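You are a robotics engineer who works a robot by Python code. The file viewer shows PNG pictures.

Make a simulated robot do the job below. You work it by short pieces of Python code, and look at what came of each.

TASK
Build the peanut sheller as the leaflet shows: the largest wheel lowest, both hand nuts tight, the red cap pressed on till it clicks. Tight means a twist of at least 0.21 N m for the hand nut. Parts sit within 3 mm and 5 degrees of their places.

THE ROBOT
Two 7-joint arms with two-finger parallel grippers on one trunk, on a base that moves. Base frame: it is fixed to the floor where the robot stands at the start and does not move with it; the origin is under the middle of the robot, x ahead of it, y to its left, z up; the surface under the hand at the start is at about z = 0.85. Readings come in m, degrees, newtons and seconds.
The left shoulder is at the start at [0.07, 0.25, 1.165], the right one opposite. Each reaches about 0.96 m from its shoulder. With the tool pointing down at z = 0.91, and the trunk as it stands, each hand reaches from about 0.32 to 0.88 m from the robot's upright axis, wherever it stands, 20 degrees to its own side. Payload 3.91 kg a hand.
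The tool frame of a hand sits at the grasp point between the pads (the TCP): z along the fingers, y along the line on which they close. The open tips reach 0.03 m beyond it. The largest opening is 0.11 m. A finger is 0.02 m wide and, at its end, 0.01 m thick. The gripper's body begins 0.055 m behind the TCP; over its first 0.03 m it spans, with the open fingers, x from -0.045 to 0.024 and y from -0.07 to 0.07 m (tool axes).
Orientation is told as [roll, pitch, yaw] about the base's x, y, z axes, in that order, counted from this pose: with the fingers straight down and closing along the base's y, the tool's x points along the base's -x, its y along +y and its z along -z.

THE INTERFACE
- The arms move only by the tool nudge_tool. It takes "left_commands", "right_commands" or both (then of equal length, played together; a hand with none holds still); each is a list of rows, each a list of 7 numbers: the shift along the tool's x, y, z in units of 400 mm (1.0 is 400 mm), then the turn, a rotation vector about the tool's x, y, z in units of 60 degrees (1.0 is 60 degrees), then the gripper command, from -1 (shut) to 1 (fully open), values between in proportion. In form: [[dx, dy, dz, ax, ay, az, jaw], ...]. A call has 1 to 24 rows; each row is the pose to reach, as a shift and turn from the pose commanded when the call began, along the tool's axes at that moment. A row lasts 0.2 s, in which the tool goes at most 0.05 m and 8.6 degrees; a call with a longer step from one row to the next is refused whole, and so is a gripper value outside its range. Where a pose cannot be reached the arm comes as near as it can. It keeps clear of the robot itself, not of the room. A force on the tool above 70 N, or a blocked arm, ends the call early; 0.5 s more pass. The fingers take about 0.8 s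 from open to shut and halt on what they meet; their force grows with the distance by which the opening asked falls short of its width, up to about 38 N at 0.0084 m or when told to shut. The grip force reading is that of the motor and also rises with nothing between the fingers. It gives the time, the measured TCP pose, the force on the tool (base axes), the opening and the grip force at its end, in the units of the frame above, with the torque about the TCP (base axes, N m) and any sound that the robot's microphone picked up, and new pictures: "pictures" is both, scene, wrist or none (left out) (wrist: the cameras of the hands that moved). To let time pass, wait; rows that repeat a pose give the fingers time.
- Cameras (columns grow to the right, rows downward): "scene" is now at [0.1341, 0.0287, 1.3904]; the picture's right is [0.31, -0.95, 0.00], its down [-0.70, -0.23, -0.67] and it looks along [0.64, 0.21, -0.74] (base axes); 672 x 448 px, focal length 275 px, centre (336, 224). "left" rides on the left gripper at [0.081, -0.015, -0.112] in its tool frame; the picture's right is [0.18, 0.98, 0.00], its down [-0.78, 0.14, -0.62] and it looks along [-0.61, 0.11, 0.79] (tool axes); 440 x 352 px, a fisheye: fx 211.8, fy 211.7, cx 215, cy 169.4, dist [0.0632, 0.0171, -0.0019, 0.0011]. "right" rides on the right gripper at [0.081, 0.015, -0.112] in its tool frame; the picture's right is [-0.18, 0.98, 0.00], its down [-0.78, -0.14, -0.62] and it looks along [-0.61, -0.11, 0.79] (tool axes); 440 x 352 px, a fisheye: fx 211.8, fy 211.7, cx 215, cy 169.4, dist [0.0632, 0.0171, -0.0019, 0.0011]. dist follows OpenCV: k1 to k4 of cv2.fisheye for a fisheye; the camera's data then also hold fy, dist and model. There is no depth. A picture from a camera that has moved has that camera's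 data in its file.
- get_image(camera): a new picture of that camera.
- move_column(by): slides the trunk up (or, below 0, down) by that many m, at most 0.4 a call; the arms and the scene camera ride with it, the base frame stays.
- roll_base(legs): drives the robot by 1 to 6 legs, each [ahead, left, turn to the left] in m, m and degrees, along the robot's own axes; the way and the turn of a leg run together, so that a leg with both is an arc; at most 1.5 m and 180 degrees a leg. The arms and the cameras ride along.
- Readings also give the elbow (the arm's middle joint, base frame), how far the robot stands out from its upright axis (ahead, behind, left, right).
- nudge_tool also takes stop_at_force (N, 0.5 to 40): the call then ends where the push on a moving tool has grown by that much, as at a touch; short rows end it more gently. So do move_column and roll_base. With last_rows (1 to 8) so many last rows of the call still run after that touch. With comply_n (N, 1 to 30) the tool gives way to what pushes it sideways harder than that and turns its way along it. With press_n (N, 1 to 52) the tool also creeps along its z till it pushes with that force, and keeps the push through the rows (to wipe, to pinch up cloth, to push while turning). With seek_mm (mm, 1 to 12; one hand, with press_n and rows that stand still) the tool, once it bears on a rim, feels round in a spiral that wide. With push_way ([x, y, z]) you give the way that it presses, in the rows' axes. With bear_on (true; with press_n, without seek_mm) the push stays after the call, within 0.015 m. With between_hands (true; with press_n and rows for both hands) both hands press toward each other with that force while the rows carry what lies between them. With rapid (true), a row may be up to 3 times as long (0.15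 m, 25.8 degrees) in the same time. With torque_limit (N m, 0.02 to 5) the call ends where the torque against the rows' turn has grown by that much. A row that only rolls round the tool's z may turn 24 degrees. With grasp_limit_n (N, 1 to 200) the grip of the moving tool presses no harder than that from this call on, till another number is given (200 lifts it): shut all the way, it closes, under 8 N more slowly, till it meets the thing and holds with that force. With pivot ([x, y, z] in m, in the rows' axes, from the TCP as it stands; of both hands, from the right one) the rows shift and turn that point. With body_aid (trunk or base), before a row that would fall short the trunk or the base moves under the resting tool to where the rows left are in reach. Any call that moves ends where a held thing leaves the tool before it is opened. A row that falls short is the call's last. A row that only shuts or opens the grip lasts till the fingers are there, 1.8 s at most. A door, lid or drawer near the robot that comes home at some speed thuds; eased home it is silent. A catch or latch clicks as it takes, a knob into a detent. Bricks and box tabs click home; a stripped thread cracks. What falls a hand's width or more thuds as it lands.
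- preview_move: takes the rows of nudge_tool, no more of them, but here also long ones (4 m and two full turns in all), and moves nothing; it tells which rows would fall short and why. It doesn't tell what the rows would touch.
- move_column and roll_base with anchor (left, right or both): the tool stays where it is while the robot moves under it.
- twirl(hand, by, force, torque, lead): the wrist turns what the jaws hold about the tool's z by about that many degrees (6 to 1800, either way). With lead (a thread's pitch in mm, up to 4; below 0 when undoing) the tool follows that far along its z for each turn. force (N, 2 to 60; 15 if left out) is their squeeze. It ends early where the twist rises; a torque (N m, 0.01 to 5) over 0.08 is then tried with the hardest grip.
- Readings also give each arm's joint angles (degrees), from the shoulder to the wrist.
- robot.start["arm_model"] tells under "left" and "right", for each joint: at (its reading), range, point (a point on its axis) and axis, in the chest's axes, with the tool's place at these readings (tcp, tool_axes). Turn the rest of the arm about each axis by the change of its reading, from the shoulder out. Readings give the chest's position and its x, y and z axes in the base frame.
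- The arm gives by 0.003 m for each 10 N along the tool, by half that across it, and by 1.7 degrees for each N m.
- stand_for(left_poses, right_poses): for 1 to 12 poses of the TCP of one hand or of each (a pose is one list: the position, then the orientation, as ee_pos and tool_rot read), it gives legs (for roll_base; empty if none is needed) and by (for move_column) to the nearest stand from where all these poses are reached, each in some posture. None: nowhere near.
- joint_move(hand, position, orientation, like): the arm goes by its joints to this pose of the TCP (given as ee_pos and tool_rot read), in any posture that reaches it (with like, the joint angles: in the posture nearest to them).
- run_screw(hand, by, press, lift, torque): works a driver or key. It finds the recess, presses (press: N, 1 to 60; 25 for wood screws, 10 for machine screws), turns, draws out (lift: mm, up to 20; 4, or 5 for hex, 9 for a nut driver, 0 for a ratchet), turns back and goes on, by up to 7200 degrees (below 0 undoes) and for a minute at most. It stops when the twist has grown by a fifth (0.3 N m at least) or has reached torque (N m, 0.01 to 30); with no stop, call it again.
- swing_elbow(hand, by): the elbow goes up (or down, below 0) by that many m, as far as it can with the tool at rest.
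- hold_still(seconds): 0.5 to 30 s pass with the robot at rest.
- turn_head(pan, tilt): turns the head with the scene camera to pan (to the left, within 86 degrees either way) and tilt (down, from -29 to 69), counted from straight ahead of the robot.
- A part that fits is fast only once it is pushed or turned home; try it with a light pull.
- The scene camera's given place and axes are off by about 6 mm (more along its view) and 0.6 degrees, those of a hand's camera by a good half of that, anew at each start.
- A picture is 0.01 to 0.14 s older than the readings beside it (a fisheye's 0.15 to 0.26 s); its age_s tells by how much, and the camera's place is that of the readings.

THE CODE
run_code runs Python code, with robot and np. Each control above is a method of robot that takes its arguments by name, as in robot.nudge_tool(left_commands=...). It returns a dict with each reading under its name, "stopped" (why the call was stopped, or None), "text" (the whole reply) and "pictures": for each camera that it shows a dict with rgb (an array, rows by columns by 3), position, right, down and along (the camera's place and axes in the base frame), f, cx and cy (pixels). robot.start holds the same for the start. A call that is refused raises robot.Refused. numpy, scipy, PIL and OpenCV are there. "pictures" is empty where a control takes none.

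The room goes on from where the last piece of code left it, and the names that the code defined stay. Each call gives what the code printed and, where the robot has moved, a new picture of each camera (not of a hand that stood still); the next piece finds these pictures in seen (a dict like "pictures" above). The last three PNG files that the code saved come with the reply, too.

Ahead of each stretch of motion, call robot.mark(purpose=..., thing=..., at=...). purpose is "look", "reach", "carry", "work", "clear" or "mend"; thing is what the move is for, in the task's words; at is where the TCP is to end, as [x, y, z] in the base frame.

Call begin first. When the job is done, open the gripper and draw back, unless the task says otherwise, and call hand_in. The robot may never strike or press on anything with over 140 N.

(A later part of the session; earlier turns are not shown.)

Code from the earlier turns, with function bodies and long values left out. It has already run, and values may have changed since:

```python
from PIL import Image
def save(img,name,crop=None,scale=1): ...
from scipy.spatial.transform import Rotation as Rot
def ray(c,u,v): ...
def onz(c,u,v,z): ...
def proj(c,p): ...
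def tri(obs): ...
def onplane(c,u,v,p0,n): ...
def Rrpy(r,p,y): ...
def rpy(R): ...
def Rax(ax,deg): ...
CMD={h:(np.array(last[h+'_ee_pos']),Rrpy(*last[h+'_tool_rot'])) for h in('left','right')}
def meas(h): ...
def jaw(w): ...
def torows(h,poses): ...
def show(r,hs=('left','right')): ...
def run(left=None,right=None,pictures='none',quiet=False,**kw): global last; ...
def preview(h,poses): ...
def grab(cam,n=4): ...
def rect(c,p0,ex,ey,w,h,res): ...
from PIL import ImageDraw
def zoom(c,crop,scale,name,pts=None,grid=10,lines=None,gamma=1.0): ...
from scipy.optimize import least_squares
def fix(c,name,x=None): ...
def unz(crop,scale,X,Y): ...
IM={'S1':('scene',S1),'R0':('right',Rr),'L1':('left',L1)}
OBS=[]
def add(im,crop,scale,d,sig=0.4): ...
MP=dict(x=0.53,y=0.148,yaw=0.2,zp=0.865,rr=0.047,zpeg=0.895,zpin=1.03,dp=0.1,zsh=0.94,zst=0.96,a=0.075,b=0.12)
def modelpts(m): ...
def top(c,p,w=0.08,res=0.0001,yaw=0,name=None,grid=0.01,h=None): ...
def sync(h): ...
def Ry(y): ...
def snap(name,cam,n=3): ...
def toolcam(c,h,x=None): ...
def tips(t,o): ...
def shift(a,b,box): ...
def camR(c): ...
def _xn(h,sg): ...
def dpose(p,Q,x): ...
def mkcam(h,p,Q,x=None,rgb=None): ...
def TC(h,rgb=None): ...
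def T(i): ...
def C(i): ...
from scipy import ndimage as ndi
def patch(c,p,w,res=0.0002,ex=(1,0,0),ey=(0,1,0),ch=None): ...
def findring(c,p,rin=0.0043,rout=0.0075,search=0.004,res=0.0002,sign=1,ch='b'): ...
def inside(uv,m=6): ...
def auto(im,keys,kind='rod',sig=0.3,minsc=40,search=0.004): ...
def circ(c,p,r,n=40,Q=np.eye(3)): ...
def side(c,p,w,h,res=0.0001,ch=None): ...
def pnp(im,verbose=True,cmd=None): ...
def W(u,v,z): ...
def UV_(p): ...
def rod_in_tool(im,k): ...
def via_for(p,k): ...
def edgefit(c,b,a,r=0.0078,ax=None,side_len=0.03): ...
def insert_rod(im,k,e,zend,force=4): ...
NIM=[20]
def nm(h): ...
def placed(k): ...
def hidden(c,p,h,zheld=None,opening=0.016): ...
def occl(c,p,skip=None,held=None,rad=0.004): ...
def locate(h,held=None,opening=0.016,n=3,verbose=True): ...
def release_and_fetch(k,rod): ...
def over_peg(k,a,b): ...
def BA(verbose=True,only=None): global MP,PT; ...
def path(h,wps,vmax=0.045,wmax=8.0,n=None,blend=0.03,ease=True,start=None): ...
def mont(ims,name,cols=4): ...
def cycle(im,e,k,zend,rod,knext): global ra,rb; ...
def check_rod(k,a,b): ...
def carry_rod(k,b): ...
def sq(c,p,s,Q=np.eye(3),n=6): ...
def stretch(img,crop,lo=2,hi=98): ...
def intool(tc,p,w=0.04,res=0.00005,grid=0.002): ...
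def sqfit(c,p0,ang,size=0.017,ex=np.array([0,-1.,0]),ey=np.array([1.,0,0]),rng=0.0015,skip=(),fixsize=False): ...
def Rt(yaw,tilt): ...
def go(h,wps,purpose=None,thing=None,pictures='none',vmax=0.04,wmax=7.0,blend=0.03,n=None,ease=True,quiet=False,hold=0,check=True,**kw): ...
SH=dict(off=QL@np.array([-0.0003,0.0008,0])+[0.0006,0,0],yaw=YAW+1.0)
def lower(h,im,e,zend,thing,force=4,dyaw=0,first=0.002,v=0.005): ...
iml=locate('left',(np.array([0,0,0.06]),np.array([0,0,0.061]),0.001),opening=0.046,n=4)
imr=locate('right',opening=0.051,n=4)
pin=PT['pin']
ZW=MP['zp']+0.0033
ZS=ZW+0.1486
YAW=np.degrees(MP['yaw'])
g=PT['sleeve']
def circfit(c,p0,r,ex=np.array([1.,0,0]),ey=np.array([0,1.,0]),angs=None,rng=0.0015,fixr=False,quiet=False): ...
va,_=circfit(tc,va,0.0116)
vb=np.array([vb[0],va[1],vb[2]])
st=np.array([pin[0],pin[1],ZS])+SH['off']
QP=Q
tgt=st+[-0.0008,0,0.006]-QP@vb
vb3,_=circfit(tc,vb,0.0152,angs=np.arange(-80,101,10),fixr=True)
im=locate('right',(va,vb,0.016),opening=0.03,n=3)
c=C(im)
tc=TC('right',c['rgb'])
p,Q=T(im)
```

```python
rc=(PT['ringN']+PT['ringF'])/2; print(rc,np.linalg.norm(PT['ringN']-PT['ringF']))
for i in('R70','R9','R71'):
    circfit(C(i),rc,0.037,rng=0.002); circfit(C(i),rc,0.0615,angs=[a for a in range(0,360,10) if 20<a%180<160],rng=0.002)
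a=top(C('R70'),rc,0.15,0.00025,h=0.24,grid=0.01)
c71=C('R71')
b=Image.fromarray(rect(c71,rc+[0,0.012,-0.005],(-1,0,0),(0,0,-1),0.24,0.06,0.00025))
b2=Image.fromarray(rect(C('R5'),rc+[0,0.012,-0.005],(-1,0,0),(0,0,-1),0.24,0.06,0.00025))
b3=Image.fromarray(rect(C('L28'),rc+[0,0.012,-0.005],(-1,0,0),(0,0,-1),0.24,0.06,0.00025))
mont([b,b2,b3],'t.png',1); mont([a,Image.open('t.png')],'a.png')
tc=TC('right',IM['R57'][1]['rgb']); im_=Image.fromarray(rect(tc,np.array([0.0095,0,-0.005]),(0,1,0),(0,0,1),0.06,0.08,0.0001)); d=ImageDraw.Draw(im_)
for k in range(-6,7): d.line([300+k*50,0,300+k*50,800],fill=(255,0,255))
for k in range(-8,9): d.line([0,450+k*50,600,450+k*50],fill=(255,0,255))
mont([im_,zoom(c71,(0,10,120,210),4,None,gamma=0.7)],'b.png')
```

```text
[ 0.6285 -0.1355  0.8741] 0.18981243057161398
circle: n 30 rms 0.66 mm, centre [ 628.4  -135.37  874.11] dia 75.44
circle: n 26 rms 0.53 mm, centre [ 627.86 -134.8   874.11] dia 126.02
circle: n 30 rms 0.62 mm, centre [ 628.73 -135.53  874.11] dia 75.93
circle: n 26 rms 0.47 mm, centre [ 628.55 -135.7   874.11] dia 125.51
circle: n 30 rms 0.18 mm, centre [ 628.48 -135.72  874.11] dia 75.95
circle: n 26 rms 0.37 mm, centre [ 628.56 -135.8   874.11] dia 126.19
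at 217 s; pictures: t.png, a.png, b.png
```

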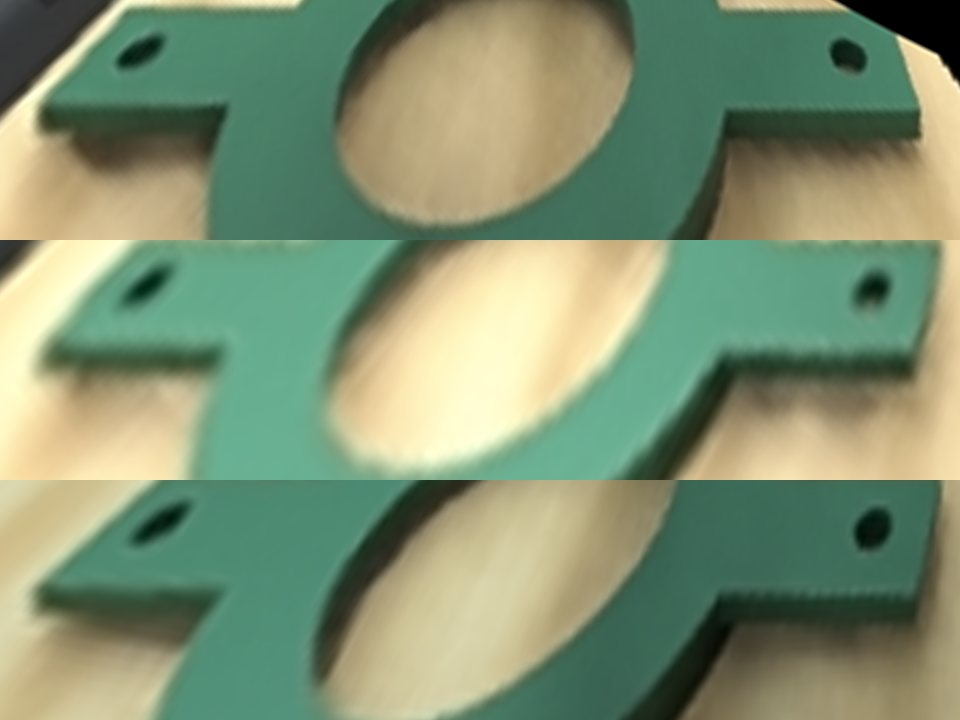

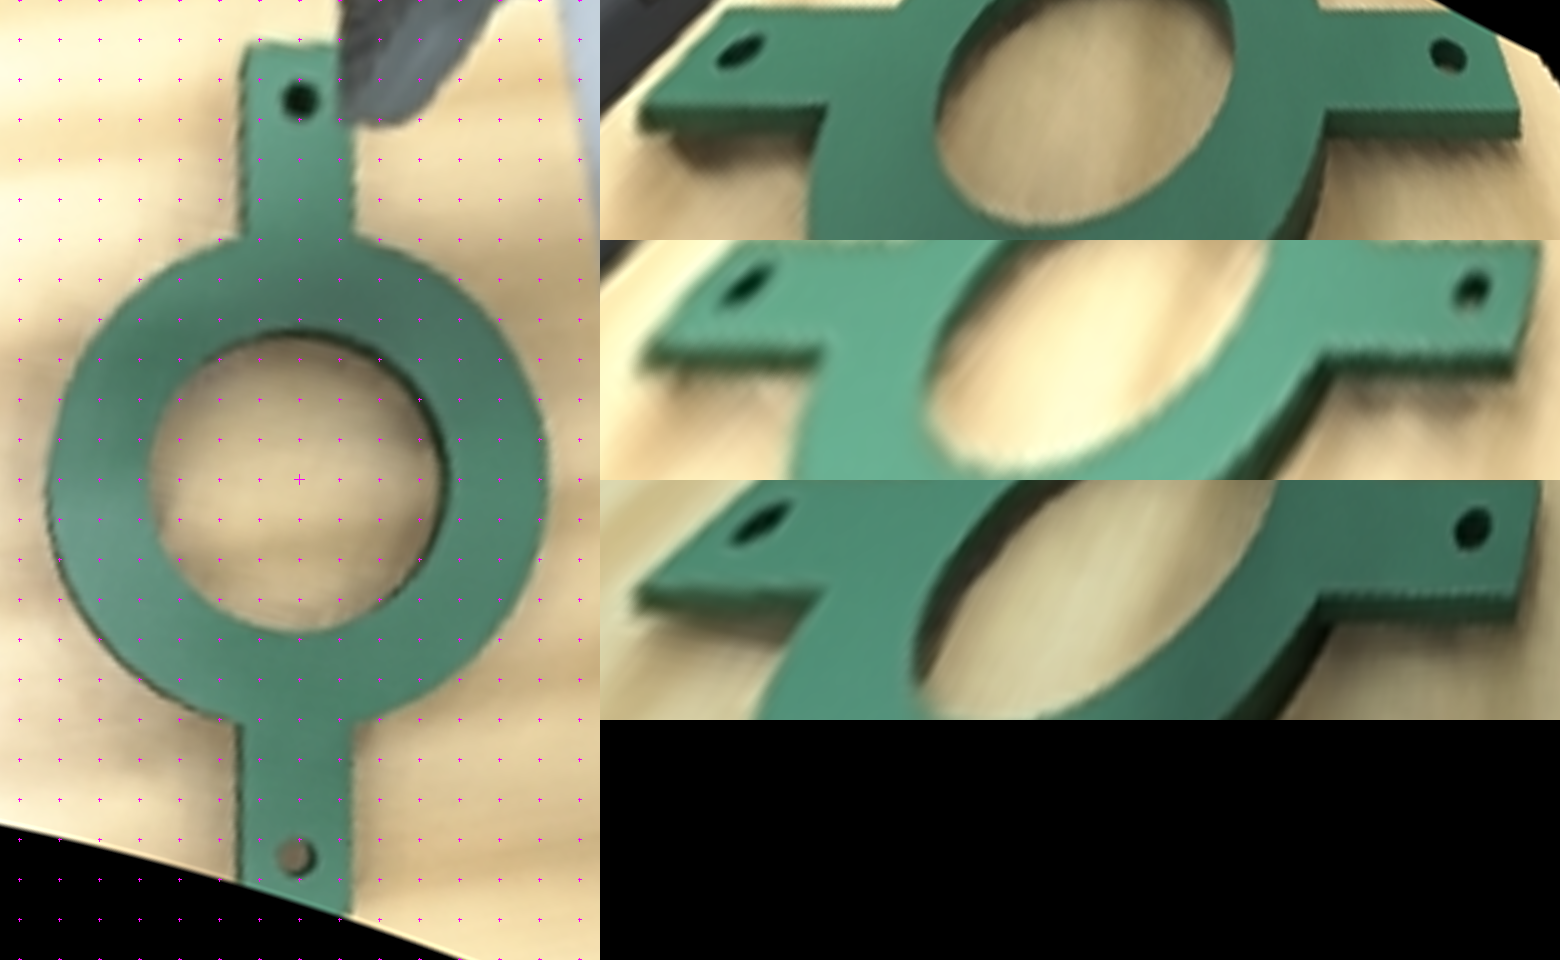

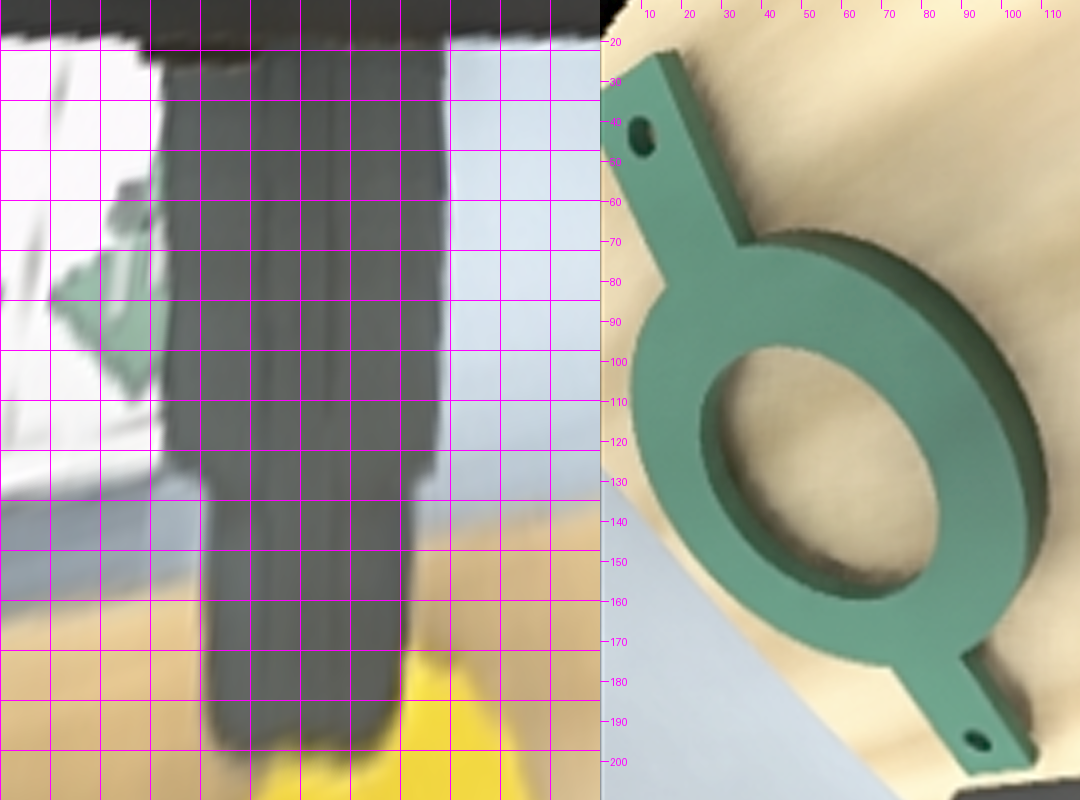

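```python
CMD['right']=T(im); p,Q=CMD['right']
robot.mark(purpose='clear',thing='sleeve',at=[float(p[0]),float(p[1]),1.085])
run(right=[(p,Q,jaw(0.044))],quiet=True)
PSI=30; QG=Ry(PSI); gp=rc+0.0498*QG[:,1]+[0,0,0.021]
r=go('right',[([p[0],p[1],1.088],None,None),([0.548,0.07,1.088],Ry(8),None),(gp+[0,0,0.09],QG,jaw(0.042)),(gp,None,jaw(0.04))],'reach','ring',blend=0.02,ease='soft')
im=nm('right'); snap(im,'right',4); pnp(im); c=C(im)
zoom(c,(0,0,440,200),4,'a.png',pts=[proj(c,v) for k,v in PT.items() if k[0] not in 'bp'],lines=[circ(c,rc,0.038),circ(c,rc,0.063)],grid=20)
```

```text
t 221.3 stopped: None | sound: None
  right pos [0.6033, -0.0923, 0.896] rot [-0.3, -0.3, 30.1] F [-0.8, 0.5, -0.4] T [-0.01, 0.0, -0.02] open 0.0396 grip 0.1 q [82.3, 28.2, -90.4, 93.9, -97.6, 86.2, -144.3]
  err mm [-0.3  0.1  0.9] deg [-0.11 -0.41  0.1 ]
at 221 s; pictures: scene, right, a.png
```

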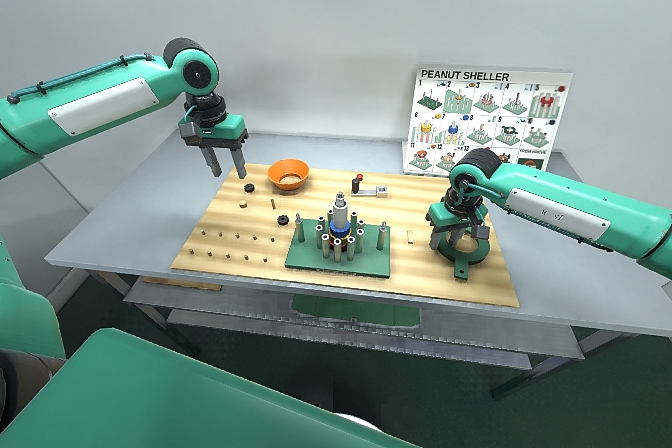

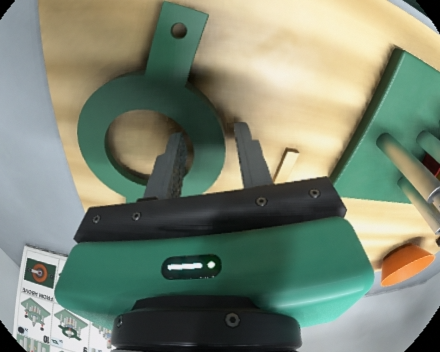

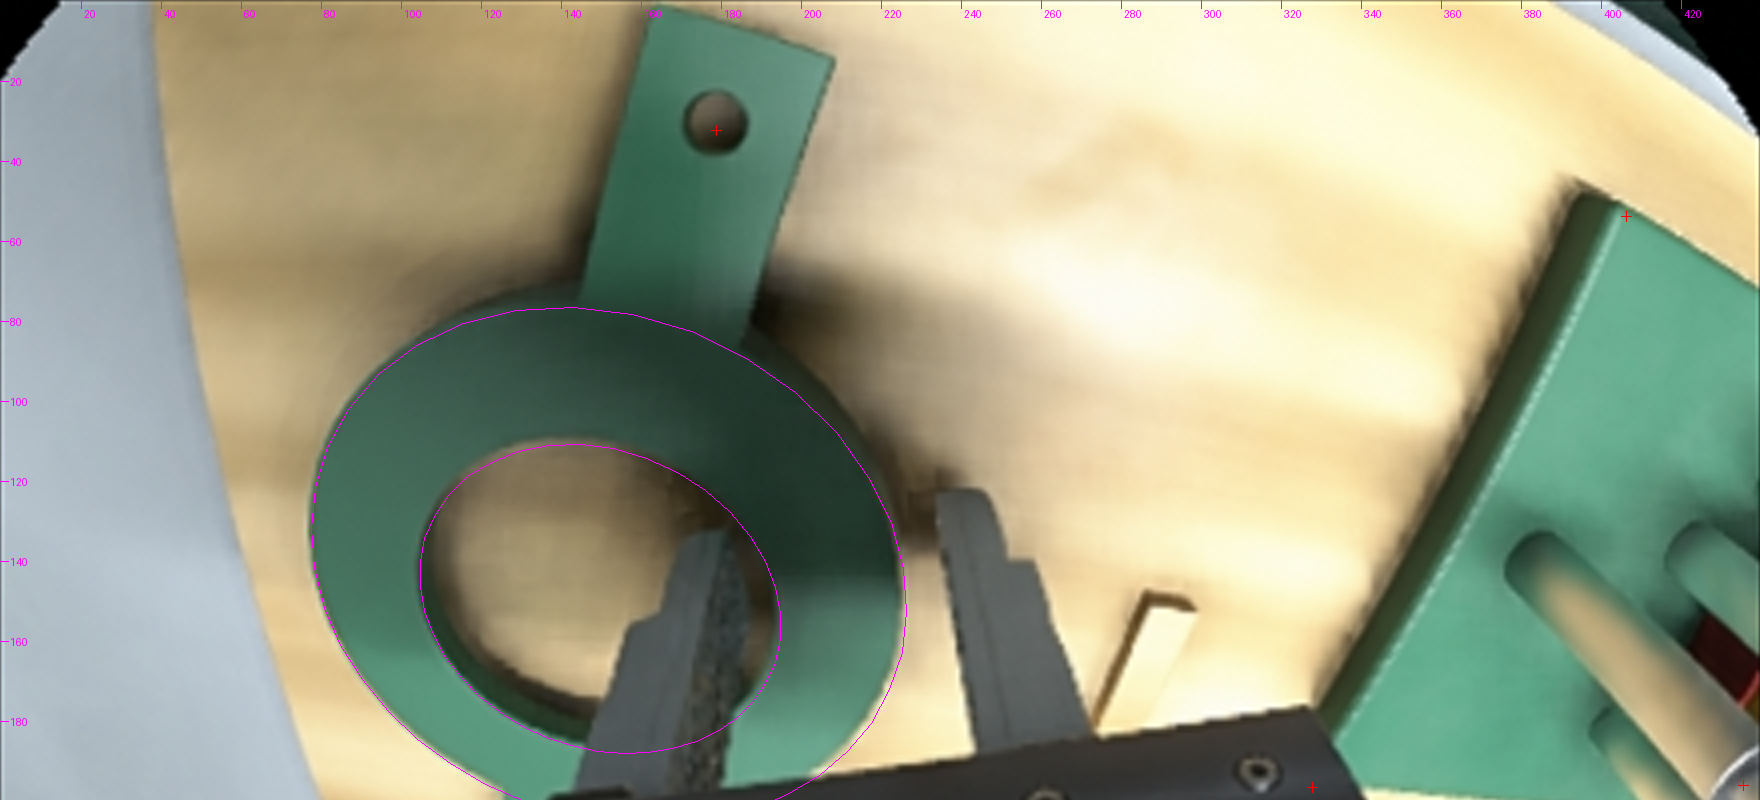

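```python
p,Q=CMD['right']; r=run(right=[(p,Q,-1.0)],grasp_limit_n=36)
im=nm('right'); snap(im,'right',5); pnp(im); c=C(im); IMRG=im
def edge6(c,p,Q,pts,nrm,rng=2.0,sig=(0.003,0.03),mask=None,quiet=False,its=4):
    """pose (p,Q) of a model from its edge points (model frame) and their outward normals"""
    im=ndi.gaussian_filter(c['rgb'].astype(np.float32),(0.4,0.4,0)); im=40*np.log(im+15); p0,Q0=p.copy(),Q.copy(); x=np.zeros(6); Z=np.array([0,0,1.])
    for it in range(its):
        p,Q=dpose(p0,Q0,x); Pw=p+pts@Q.T; uv=proj(c,Pw); tg=np.cross(Z,nrm); t2=proj(c,Pw+1e-4*tg@Q.T)-uv; t2/=np.linalg.norm(t2,axis=1)[:,None]; n2=np.stack([t2[:,1],-t2[:,0]],1)
        ds=np.arange(-rng,rng+1e-6,0.1); tg_=[];ok=[];wt=[]
        for i in range(len(pts)):
            if not inside(uv[i],3) or (mask is not None and mask(Pw[i])): continue
            pr=0
            for w in(-0.8,0,0.8):
                q=uv[i]+ds[:,None]*n2[i]+w*t2[i]; pr=pr+np.stack([ndi.map_coordinates(im[...,k],q.T[::-1],order=1) for k in range(3)],1)/3
            gr=np.linalg.norm(np.gradient(ndi.gaussian_filter1d(pr,3,axis=0,mode='nearest'),axis=0),axis=1); k=gr.argmax()
            if 1<k<len(ds)-2 and gr[k]>0.15: ok.append(i); tg_.append(uv[i]+ds[k]*n2[i]); wt.append(min(1,gr[k]/0.8))
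        ok=np.array(ok); tg_=np.array(tg_); wt=np.array(wt)
        f=lambda x:np.concatenate([wt*((proj(c,dpose(p0,Q0,x)[0]+pts[ok]@dpose(p0,Q0,x)[1].T)-tg_)*n2[ok]).sum(1)/0.3,x/np.repeat(sig,3)])
        s=least_squares(f,x,loss='soft_l1',x_scale=0.001); x=s.x
    if not quiet: print('edge fit n %d rms %.2f px; shift'%(len(ok),0.3*np.sqrt(np.mean(s.fun[:-6]**2))),np.round(x[:3]*1e3,2),np.round(np.degrees(x[3:]),2))
    return dpose(p0,Q0,x)
RP=[];RN=[]
def arc(cx,cy,r,angs,z=0):
    for a in np.radians(angs): RP.append([cx+r*np.cos(a),cy+r*np.sin(a),z]); RN.append([np.cos(a),np.sin(a),0])
arc(0,0,0.03795,np.arange(0,360,8)); arc(0,0,0.063,[a for a in range(0,360,6) if 18<a%180<162])
for sx in(1,-1):
    arc(sx*0.0949,0,0.00475,np.arange(0,360,24))
    for x_ in np.linspace(0.067,0.106,7):
        for sy in(1,-1): RP.append([sx*x_,sy*0.0135,0]); RN.append([0,sy,0])
RP=np.array(RP);RN=np.array(RN)
p,Q=T(im); tc=TC('right',c['rgb']); op=r['right_opening']
mk=lambda P_:hidden(tc,P_,'right',opening=op)
rp,rQ=edge6(tc,Q.T@(rc-p)+[0.001,0,0],Q.T@np.eye(3),RP,RN,rng=2.5,mask=mk,sig=(0.003,0.01))
rp,rQ=edge6(tc,rp,rQ,RP,RN,rng=1.5,mask=mk,sig=(0.003,0.01))
print(rp*1e3,'world',p+Q@rp,Rot.from_matrix(Q@rQ).as_euler('xyz',degrees=True))
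circfit(tc,rp+rQ@[-0.0949,0,0],0.00475)
zoom(c,(60,0,260,200),7,'a.png',pts=[proj(tc,rp+rQ@q) for q in RP if not mk(rp+rQ@q)],gamma=0.8)
```

```text
t 221.9 stopped: None | sound: None
  right pos [0.6031, -0.0909, 0.8962] rot [-0.2, -0.2, 30.1] F [-1.0, 0.4, -1.0] T [0.02, 0.09, -0.04] open 0.0252 grip 37.5 q [82.3, 28.1, -90.4, 93.7, -97.5, 86.3, -144.2]
edge fit n 84 rms 0.44 px; shift [-1.83  2.32 -0.  ] [-0.49  0.36 -0.46]
edge fit n 84 rms 0.38 px; shift [-0.02  0.04 -0.03] [ 0.02  0.05 -0.02]
[ -0.4526 -49.3584  22.3169] world [ 0.628  -0.1331  0.8741] [0.2087 0.5904 0.4862]
circle: n 30 rms 0.08 mm, centre [82.03 -2.55 20.92] dia 9.88
at 222 s; pictures: scene, right, a.png
```

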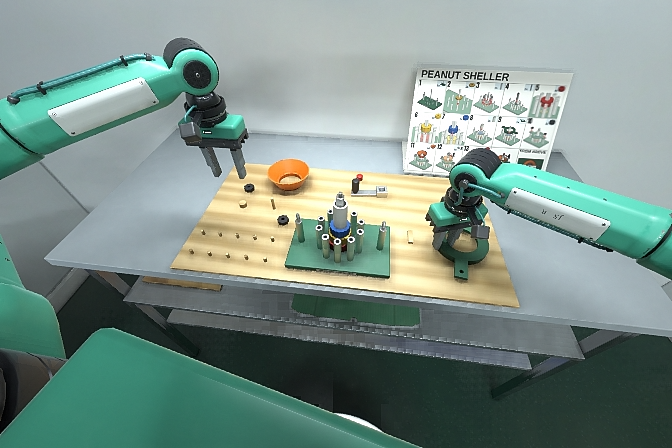

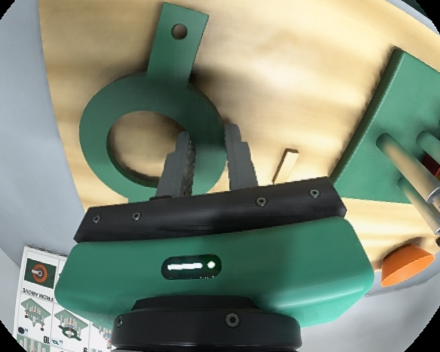

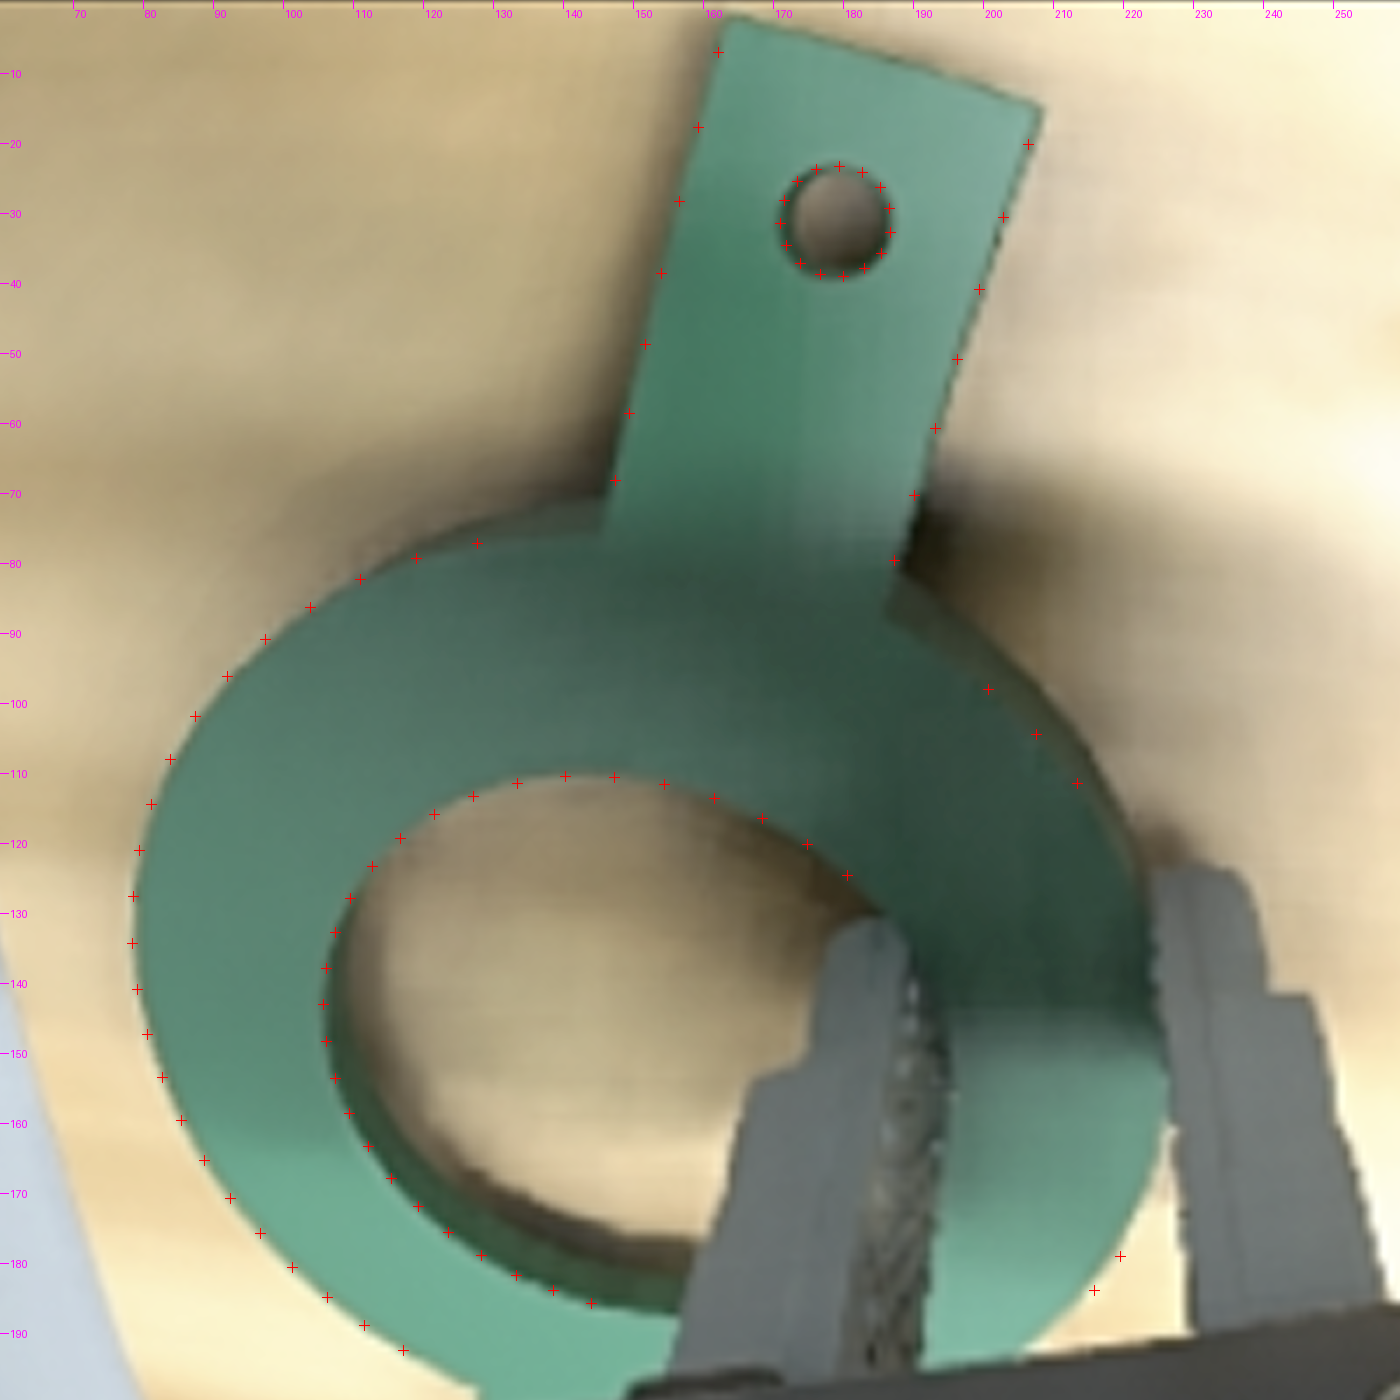

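```python
RP=[];RN=[]
arc(0,0,0.03795,np.arange(0,360,8)); arc(0,0,0.063,[a for a in range(0,360,6) if 18<a%180<162])
for sx in(1,-1):
    arc(sx*0.0949,0,0.00495,np.arange(0,360,24))
    for x_ in np.linspace(0.067,0.106,7):
        for sy in(1,-1): RP.append([sx*x_,sy*0.0139,0]); RN.append([0,sy,0])
RP=np.array(RP);RN=np.array(RN)
rp,rQ=edge6(tc,rp,rQ,RP,RN,rng=1.5,mask=mk,sig=(0.003,0.005))
CMD['right']=T(im); p,Q=CMD['right']
def ringpose(cen,yaw):
    Qt=Rax([0,0,1],yaw)@rQ.T; return np.asarray(cen)-Qt@rp,Qt
c0=p+Q@rp; RY=YAW-90
wps=[(p+[0,0,0.05],Q,None)]+[(*ringpose(cc_,y_),None) for cc_,y_ in(([0.61,-0.085,1.02],-14),([0.575,-0.01,1.075],-42),([0.545,0.08,1.08],-66),([pin[0],pin[1],1.072],RY))]
r=go('right',wps,'carry','ring',blend=0.02,vmax=0.035,wmax=6,ease='soft')
def ringlook():
    global rp,rQ
    im=nm('right'); snap(im,'right',5); pnp(im); c=C(im); tc=TC('right',c['rgb']); mk=lambda P_:hidden(tc,P_,'right',opening=0.025)
    rp,rQ=edge6(tc,rp,rQ,RP,RN,rng=2.5,mask=mk,sig=(0.003,0.03)); rp,rQ=edge6(tc,rp,rQ,RP,RN,rng=1.5,mask=mk,sig=(0.003,0.03))
    p,Q=T(im); print('ring',p+Q@rp,Rot.from_matrix(Q@rQ).as_euler('xyz',degrees=True))
    return im,zoom(c,(20,0,320,200),5,None,pts=[proj(tc,rp+rQ@q) for q in RP if not mk(rp+rQ@q)]+[proj(c,v) for k,v in PT.items() if k[0] in 'stc'],gamma=0.8)
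im,z1=ringlook(); z1.save('a.png')
```

```text
edge fit n 85 rms 0.29 px; shift [-0.08 -0.28  0.48] [ 0.17 -0.35  0.06]
t 226.3 stopped: None | sound: None
  right pos [0.5673, 0.1766, 1.0948] rot [-0.5, -0.2, -49.8] F [0.3, -0.3, -2.6] T [0.09, -0.06, 0.03] open 0.0252 grip 37.9 q [100.8, -7.8, -84.6, 67.6, -81.7, 98.0, -53.7]
  err mm [ 3.6 -1.1  0.4] deg [0.03 0.01 0.01]
edge fit n 85 rms 0.63 px; shift [-0.39 -0.21  0.38] [ 0.64 -0.25 -0.32]
edge fit n 85 rms 0.36 px; shift [-0.05 -0.03  0.08] [ 0.06 -0.01 -0.01]
ring [0.5296 0.1437 1.0726] [ -0.4531  -0.5368 -79.2484]
at 226 s; pictures: scene, right, a.png
```

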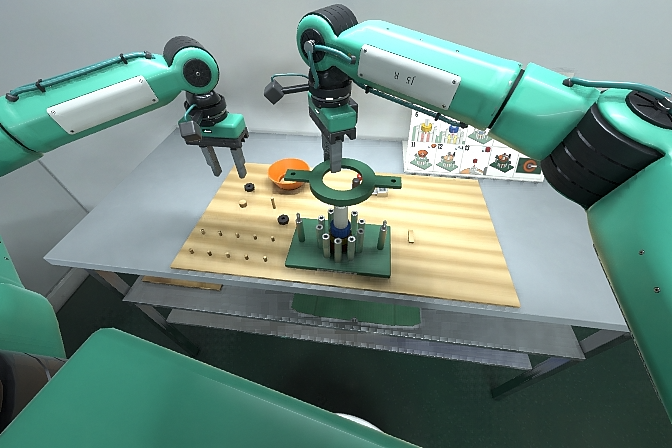

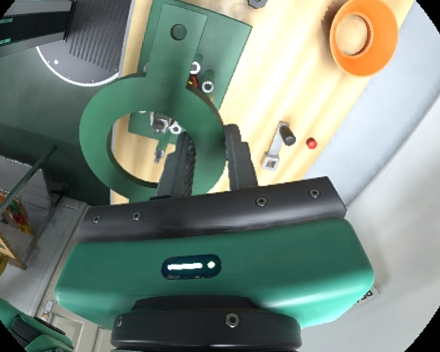

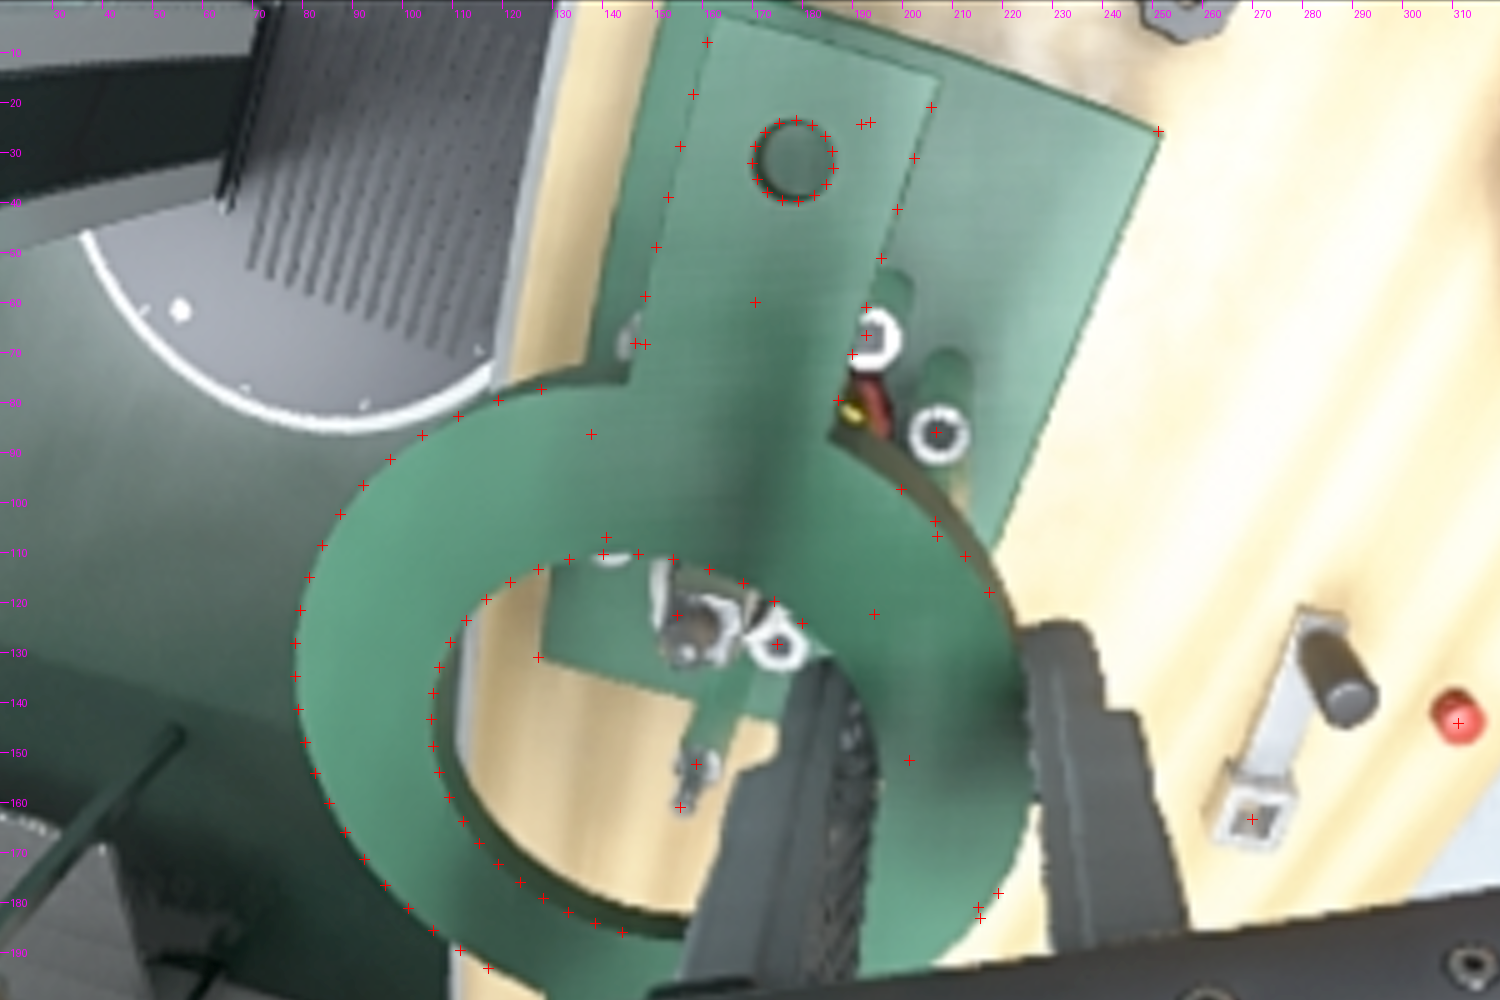

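```python
add(im,(20,0),5,dict(t1=(939,435),t2=(871,339),t8=(779,646),cFL=(1162,131),cNR=(540,657),shR=(699,766),crank=(1250,820),cap=(1460,724)),0.4); pnp(im)
CMD['right']=T(im); ET=0.007
pt,Qt=ringpose([pin[0],pin[1],MP['zst']+0.006+ET],RY); print(pt,rpy(Qt))
r=go('right',[(pt+[0,0,0.06],Qt,None),(pt,None,None)],'carry','ring',vmax=0.025,blend=0.01,ease='soft',hold=1)
im,z1=ringlook()
iml=nm('left'); snap(iml,'left',5); pnp(iml); cl=C(iml); p,Q=T(im)
z2=zoom(cl,(0,0,160,130),6,None,pts=[proj(cl,v) for k,v in PT.items() if k[0] in 'scn']+[proj(cl,p+Q@(rp+rQ@q)) for q in RP[::2]],gamma=0.8)
z1.save('a.png'); z2.save('b.png')
```

```text
R76 n 8 rms 0.39 dev [-0.7  0.2  0.7] [-0.   -0.02 -0.06] {} pose [0.5666 0.1768 1.0955] [ -0.49  -0.21 -49.86]
[0.5636 0.1777 1.0023] [  0.1944   0.0305 -50.1341]
t 228.4 stopped: None | sound: None
  right pos [0.562, 0.1776, 1.0024] rot [-0.1, 0.2, -49.9] F [-0.7, -0.1, -2.0] T [0.07, -0.11, 0.03] open 0.0252 grip 37.9 q [93.7, -6.6, -89.6, 71.7, -86.5, 91.0, -51.8]
  err mm [-1.6 -0.1  0.1] deg [-0.06  0.33  0.23]
edge fit n 80 rms 0.63 px; shift [-0.11  0.4  -0.42] [-0.18  1.02 -0.09]
edge fit n 79 rms 0.39 px; shift [ 0.05  0.04 -0.15] [-0.1  -0.01  0.03]
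ring [0.5249 0.1453 0.9787] [ -0.6467   1.0087 -79.2542]
at 228 s; pictures: scene, right, a.png, b.png
```

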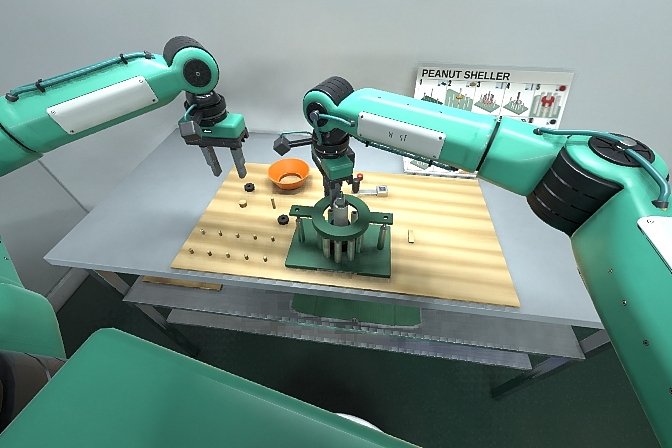

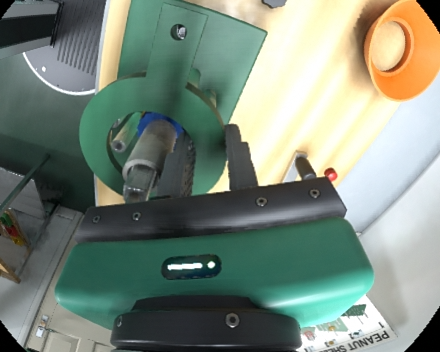

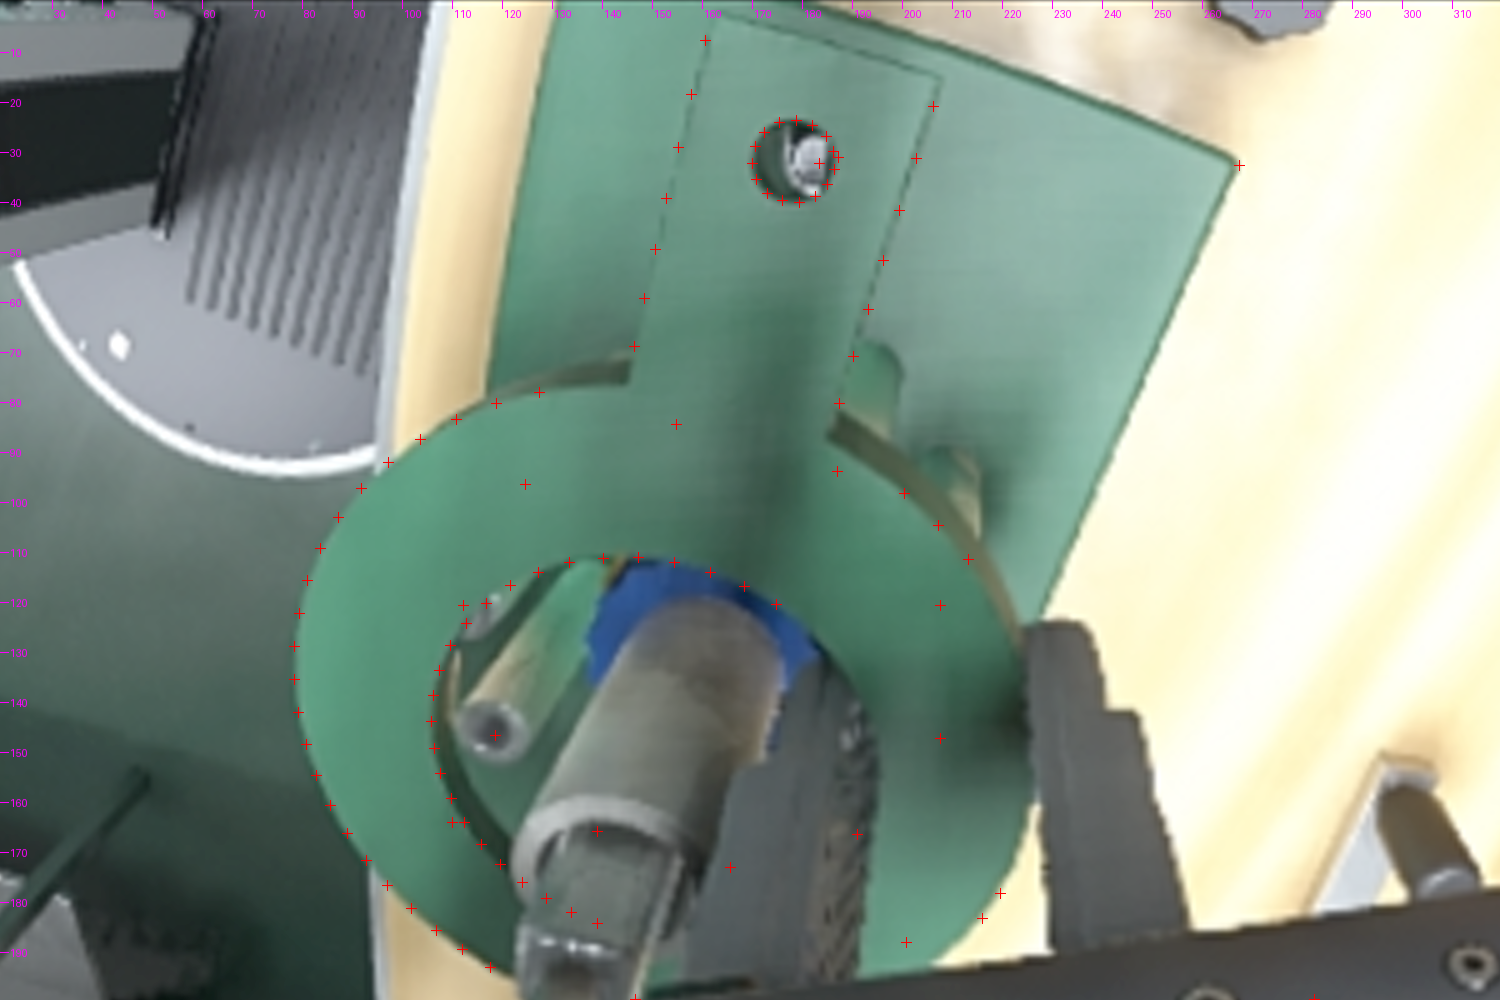

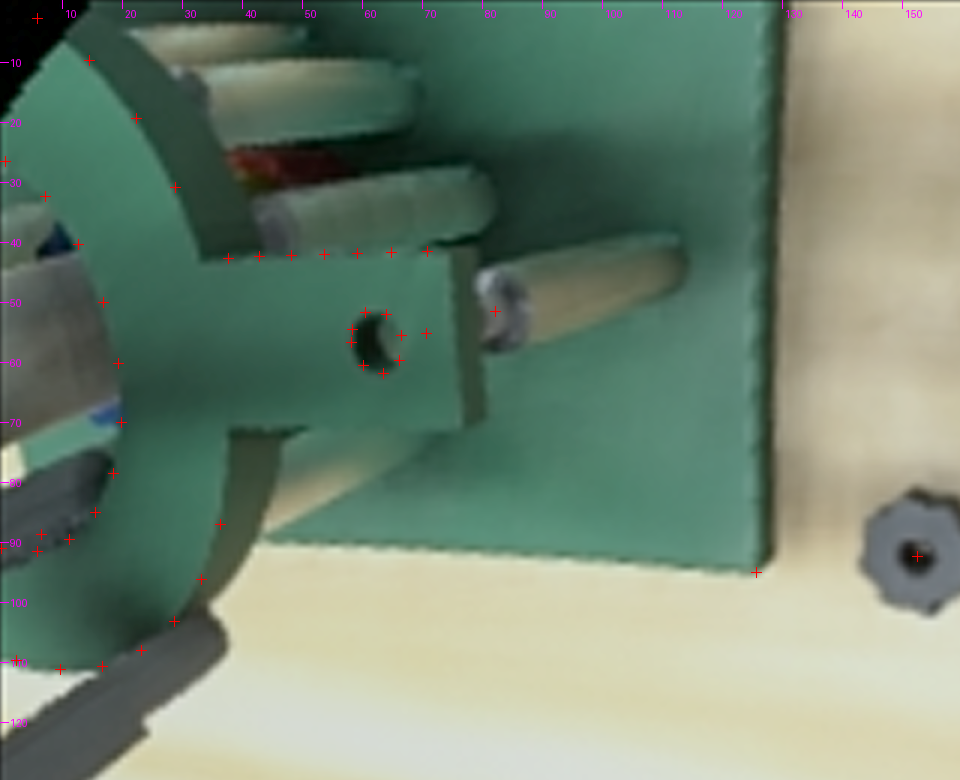

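```python
c=C(im); tc=TC('right',c['rgb']); IMRR=im
q,_=circfit(c,PT['stL']+[-0.0005,0,0],0.0031,fixr=True,rng=0.001,angs=np.arange(90,280,15))
add(im,(20,0),5,dict(cFL=(1239,163),t6=(492,732)),0.4); OBS.append((im,'stL',*proj(c,q),0.25))
q,sc=findring(c,PT['cap'],0.0065,0.011,0.004,sign=1,ch='b'); OBS.append((im,'cap',*proj(c,q),0.6)); print(q-PT['cap'])
pnp(im); c=C(im); p,Q=T(im)
BP=[];BN=[]
for t in np.linspace(-0.9,0.9,19):
    for s in(1,-1):
        BP.append([s*MP['a'],t*MP['b'],0]);BN.append([s,0,0]); BP.append([t*MP['a'],s*MP['b'],0]);BN.append([0,s,0])
BP=np.array(BP);BN=np.array(BN,float)
def ringhides(P_):
    q=Q.T@(P_-p); o=tc['position']; t=(rp[2]+0.005-o[2])/(q[2]-o[2]); m=rQ.T@(o+t*(q-o)-rp)
    return np.hypot(m[0],m[1])<0.068 or (abs(m[1])<0.018 and abs(m[0])<0.113) or hidden(c,P_,'right',opening=0.025)
bp,bQ=edge6(c,W(0,0,MP['zp']),Rax([0,0,1],YAW),BP,BN,rng=2,mask=ringhides,sig=(0.001,0.002))
print('base yaw seen',Rot.from_matrix(bQ).as_euler('xyz',degrees=True),YAW)
for s,k in((-1,'stL'),(1,'stR')): print(k,(p+Q@(rp+rQ@[s*0.0949,0,-ET])-PT[k])*1e3)
cl=C(iml); auto(iml,['nutA'],minsc=20); add(iml,(0,0),6,dict(cFL=(757,574)),0.4); pnp(iml); cl=C(iml)
lp,lQ=edge6(cl,p+Q@rp,Q@rQ,RP,RN,rng=1.5,sig=(0.001,0.01)); print(Rot.from_matrix(lQ).as_euler('xyz',degrees=True))
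for s,k in((-1,'stL'),(1,'stR')): print(k,(lp+lQ@[s*0.0949,0,-ET]-PT[k])*1e3)
s_=snap(nm('scene'),'scene',5); cs=C('S%d'%NIM[0])
mont([zoom(c,(163,17,193,47),22,None,grid=5,lines=[circ(c,PT['stL'],0.0031),circ(tc,rp+rQ@[-0.0949,0,0],0.00495),circ(tc,rp+rQ@[-0.0949,0,-ET],0.00495)]),zoom(cs,(280,185,400,255),9,None,pts=[proj(cs,PT[k]) for k in('stL','stR','shR','shL')]+[proj(cs,p+Q@(rp+rQ@[s*0.0949,0,0])) for s in(1,-1)])],'a.png')
```

```text
circle: n 13 rms 0.33 mm, centre [508.18 238.4  965.91] dia 6.20
Traceback (most recent call last):
  File "code83", line 5, in <module>
    q,sc=findring(c,PT['cap'],0.0065,0.011,0.004,sign=1,ch='b'); OBS.append((im,'cap',*proj(c,q),0.6)); print(q-PT['cap'])
                                                                                                              ~^~~~~~~~~~
TypeError: unsupported operand type(s) for -: 'NoneType' and 'float'
at 228 s; pictures: none, as the robot has not moved
```

```python
OBS[:]=[o for o in OBS if not(o[0]==im and o[1]=='cap')]
pnp(im); c=C(im); p,Q=T(im)
BP=[];BN=[]
for t in np.linspace(-0.9,0.9,19):
    for s in(1,-1):
        BP.append([s*MP['a'],t*MP['b'],0]);BN.append([s,0,0]); BP.append([t*MP['a'],s*MP['b'],0]);BN.append([0,s,0])
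BP=np.array(BP);BN=np.array(BN,float)
def ringhides(P_):
    q=Q.T@(P_-p); o=tc['position']; t=(rp[2]+0.005-o[2])/(q[2]-o[2]); m=rQ.T@(o+t*(q-o)-rp)
    return np.hypot(m[0],m[1])<0.068 or (abs(m[1])<0.018 and abs(m[0])<0.113) or hidden(c,P_,'right',opening=0.025)
bp,bQ=edge6(c,W(0,0,MP['zp']),Rax([0,0,1],YAW),BP,BN,rng=2,mask=ringhides,sig=(0.001,0.002))
print('base yaw seen',Rot.from_matrix(bQ).as_euler('xyz',degrees=True),YAW)
for s,k in((-1,'stL'),(1,'stR')): print(k,(p+Q@(rp+rQ@[s*0.0949,0,-ET])-PT[k])*1e3)
cl=C(iml); auto(iml,['nutA'],minsc=20); add(iml,(0,0),6,dict(cFL=(757,574)),0.4); pnp(iml); cl=C(iml)
lp,lQ=edge6(cl,p+Q@rp,Q@rQ,RP,RN,rng=1.5,sig=(0.001,0.01)); print(Rot.from_matrix(lQ).as_euler('xyz',degrees=True))
for s,k in((-1,'stL'),(1,'stR')): print(k,(lp+lQ@[s*0.0949,0,-ET]-PT[k])*1e3)
s_=snap(nm('scene'),'scene',5); cs=C('S%d'%NIM[0])
mont([zoom(c,(163,17,193,47),22,None,grid=5,lines=[circ(c,PT['stL'],0.0031),circ(tc,rp+rQ@[-0.0949,0,0],0.00495),circ(tc,rp+rQ@[-0.0949,0,-ET],0.00495)]),zoom(cs,(280,185,400,255),9,None,pts=[proj(cs,PT[k]) for k in('stL','stR','shR','shL')]+[proj(cs,p+Q@(rp+rQ@[s*0.0949,0,0])) for s in(1,-1)])],'a.png')
```

```text
R77 n 3 rms 0.30 dev [ 0.8  0.2 -1.1] [-0.04  0.05 -0.02] {} pose [0.5628 0.1778 1.0013] [ -0.16   0.2  -49.92]
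edge fit n 27 rms 0.13 px; shift [-0.2   1.2   0.87] [ 0.01  0.   -0.03]
base yaw seen [ 0.0122  0.0028 10.4651] 10.497525467833196
stL [-1.0623  0.1744  7.5075]
stR [-0.1778  0.3008  4.2386]
L78 {'nutA': ([0.4, -0.5], 62)}
L78 n 2 rms 0.26 dev [-0.1  0.7  1. ] [ 0.01  0.15 -0.  ] {} pose [0.5256 0.4002 1.0519] [-0.16  0.05 10.2 ]
edge fit n 64 rms 0.47 px; shift [-0.58 -0.54  0.67] [-0.88 -0.4  -0.1 ]
[ -0.4109   0.0505 -79.3321]
stL [-1.4344 -0.4259  6.6257]
stR [-0.8676 -0.3882  6.4583]
at 228 s; pictures: a.png
```

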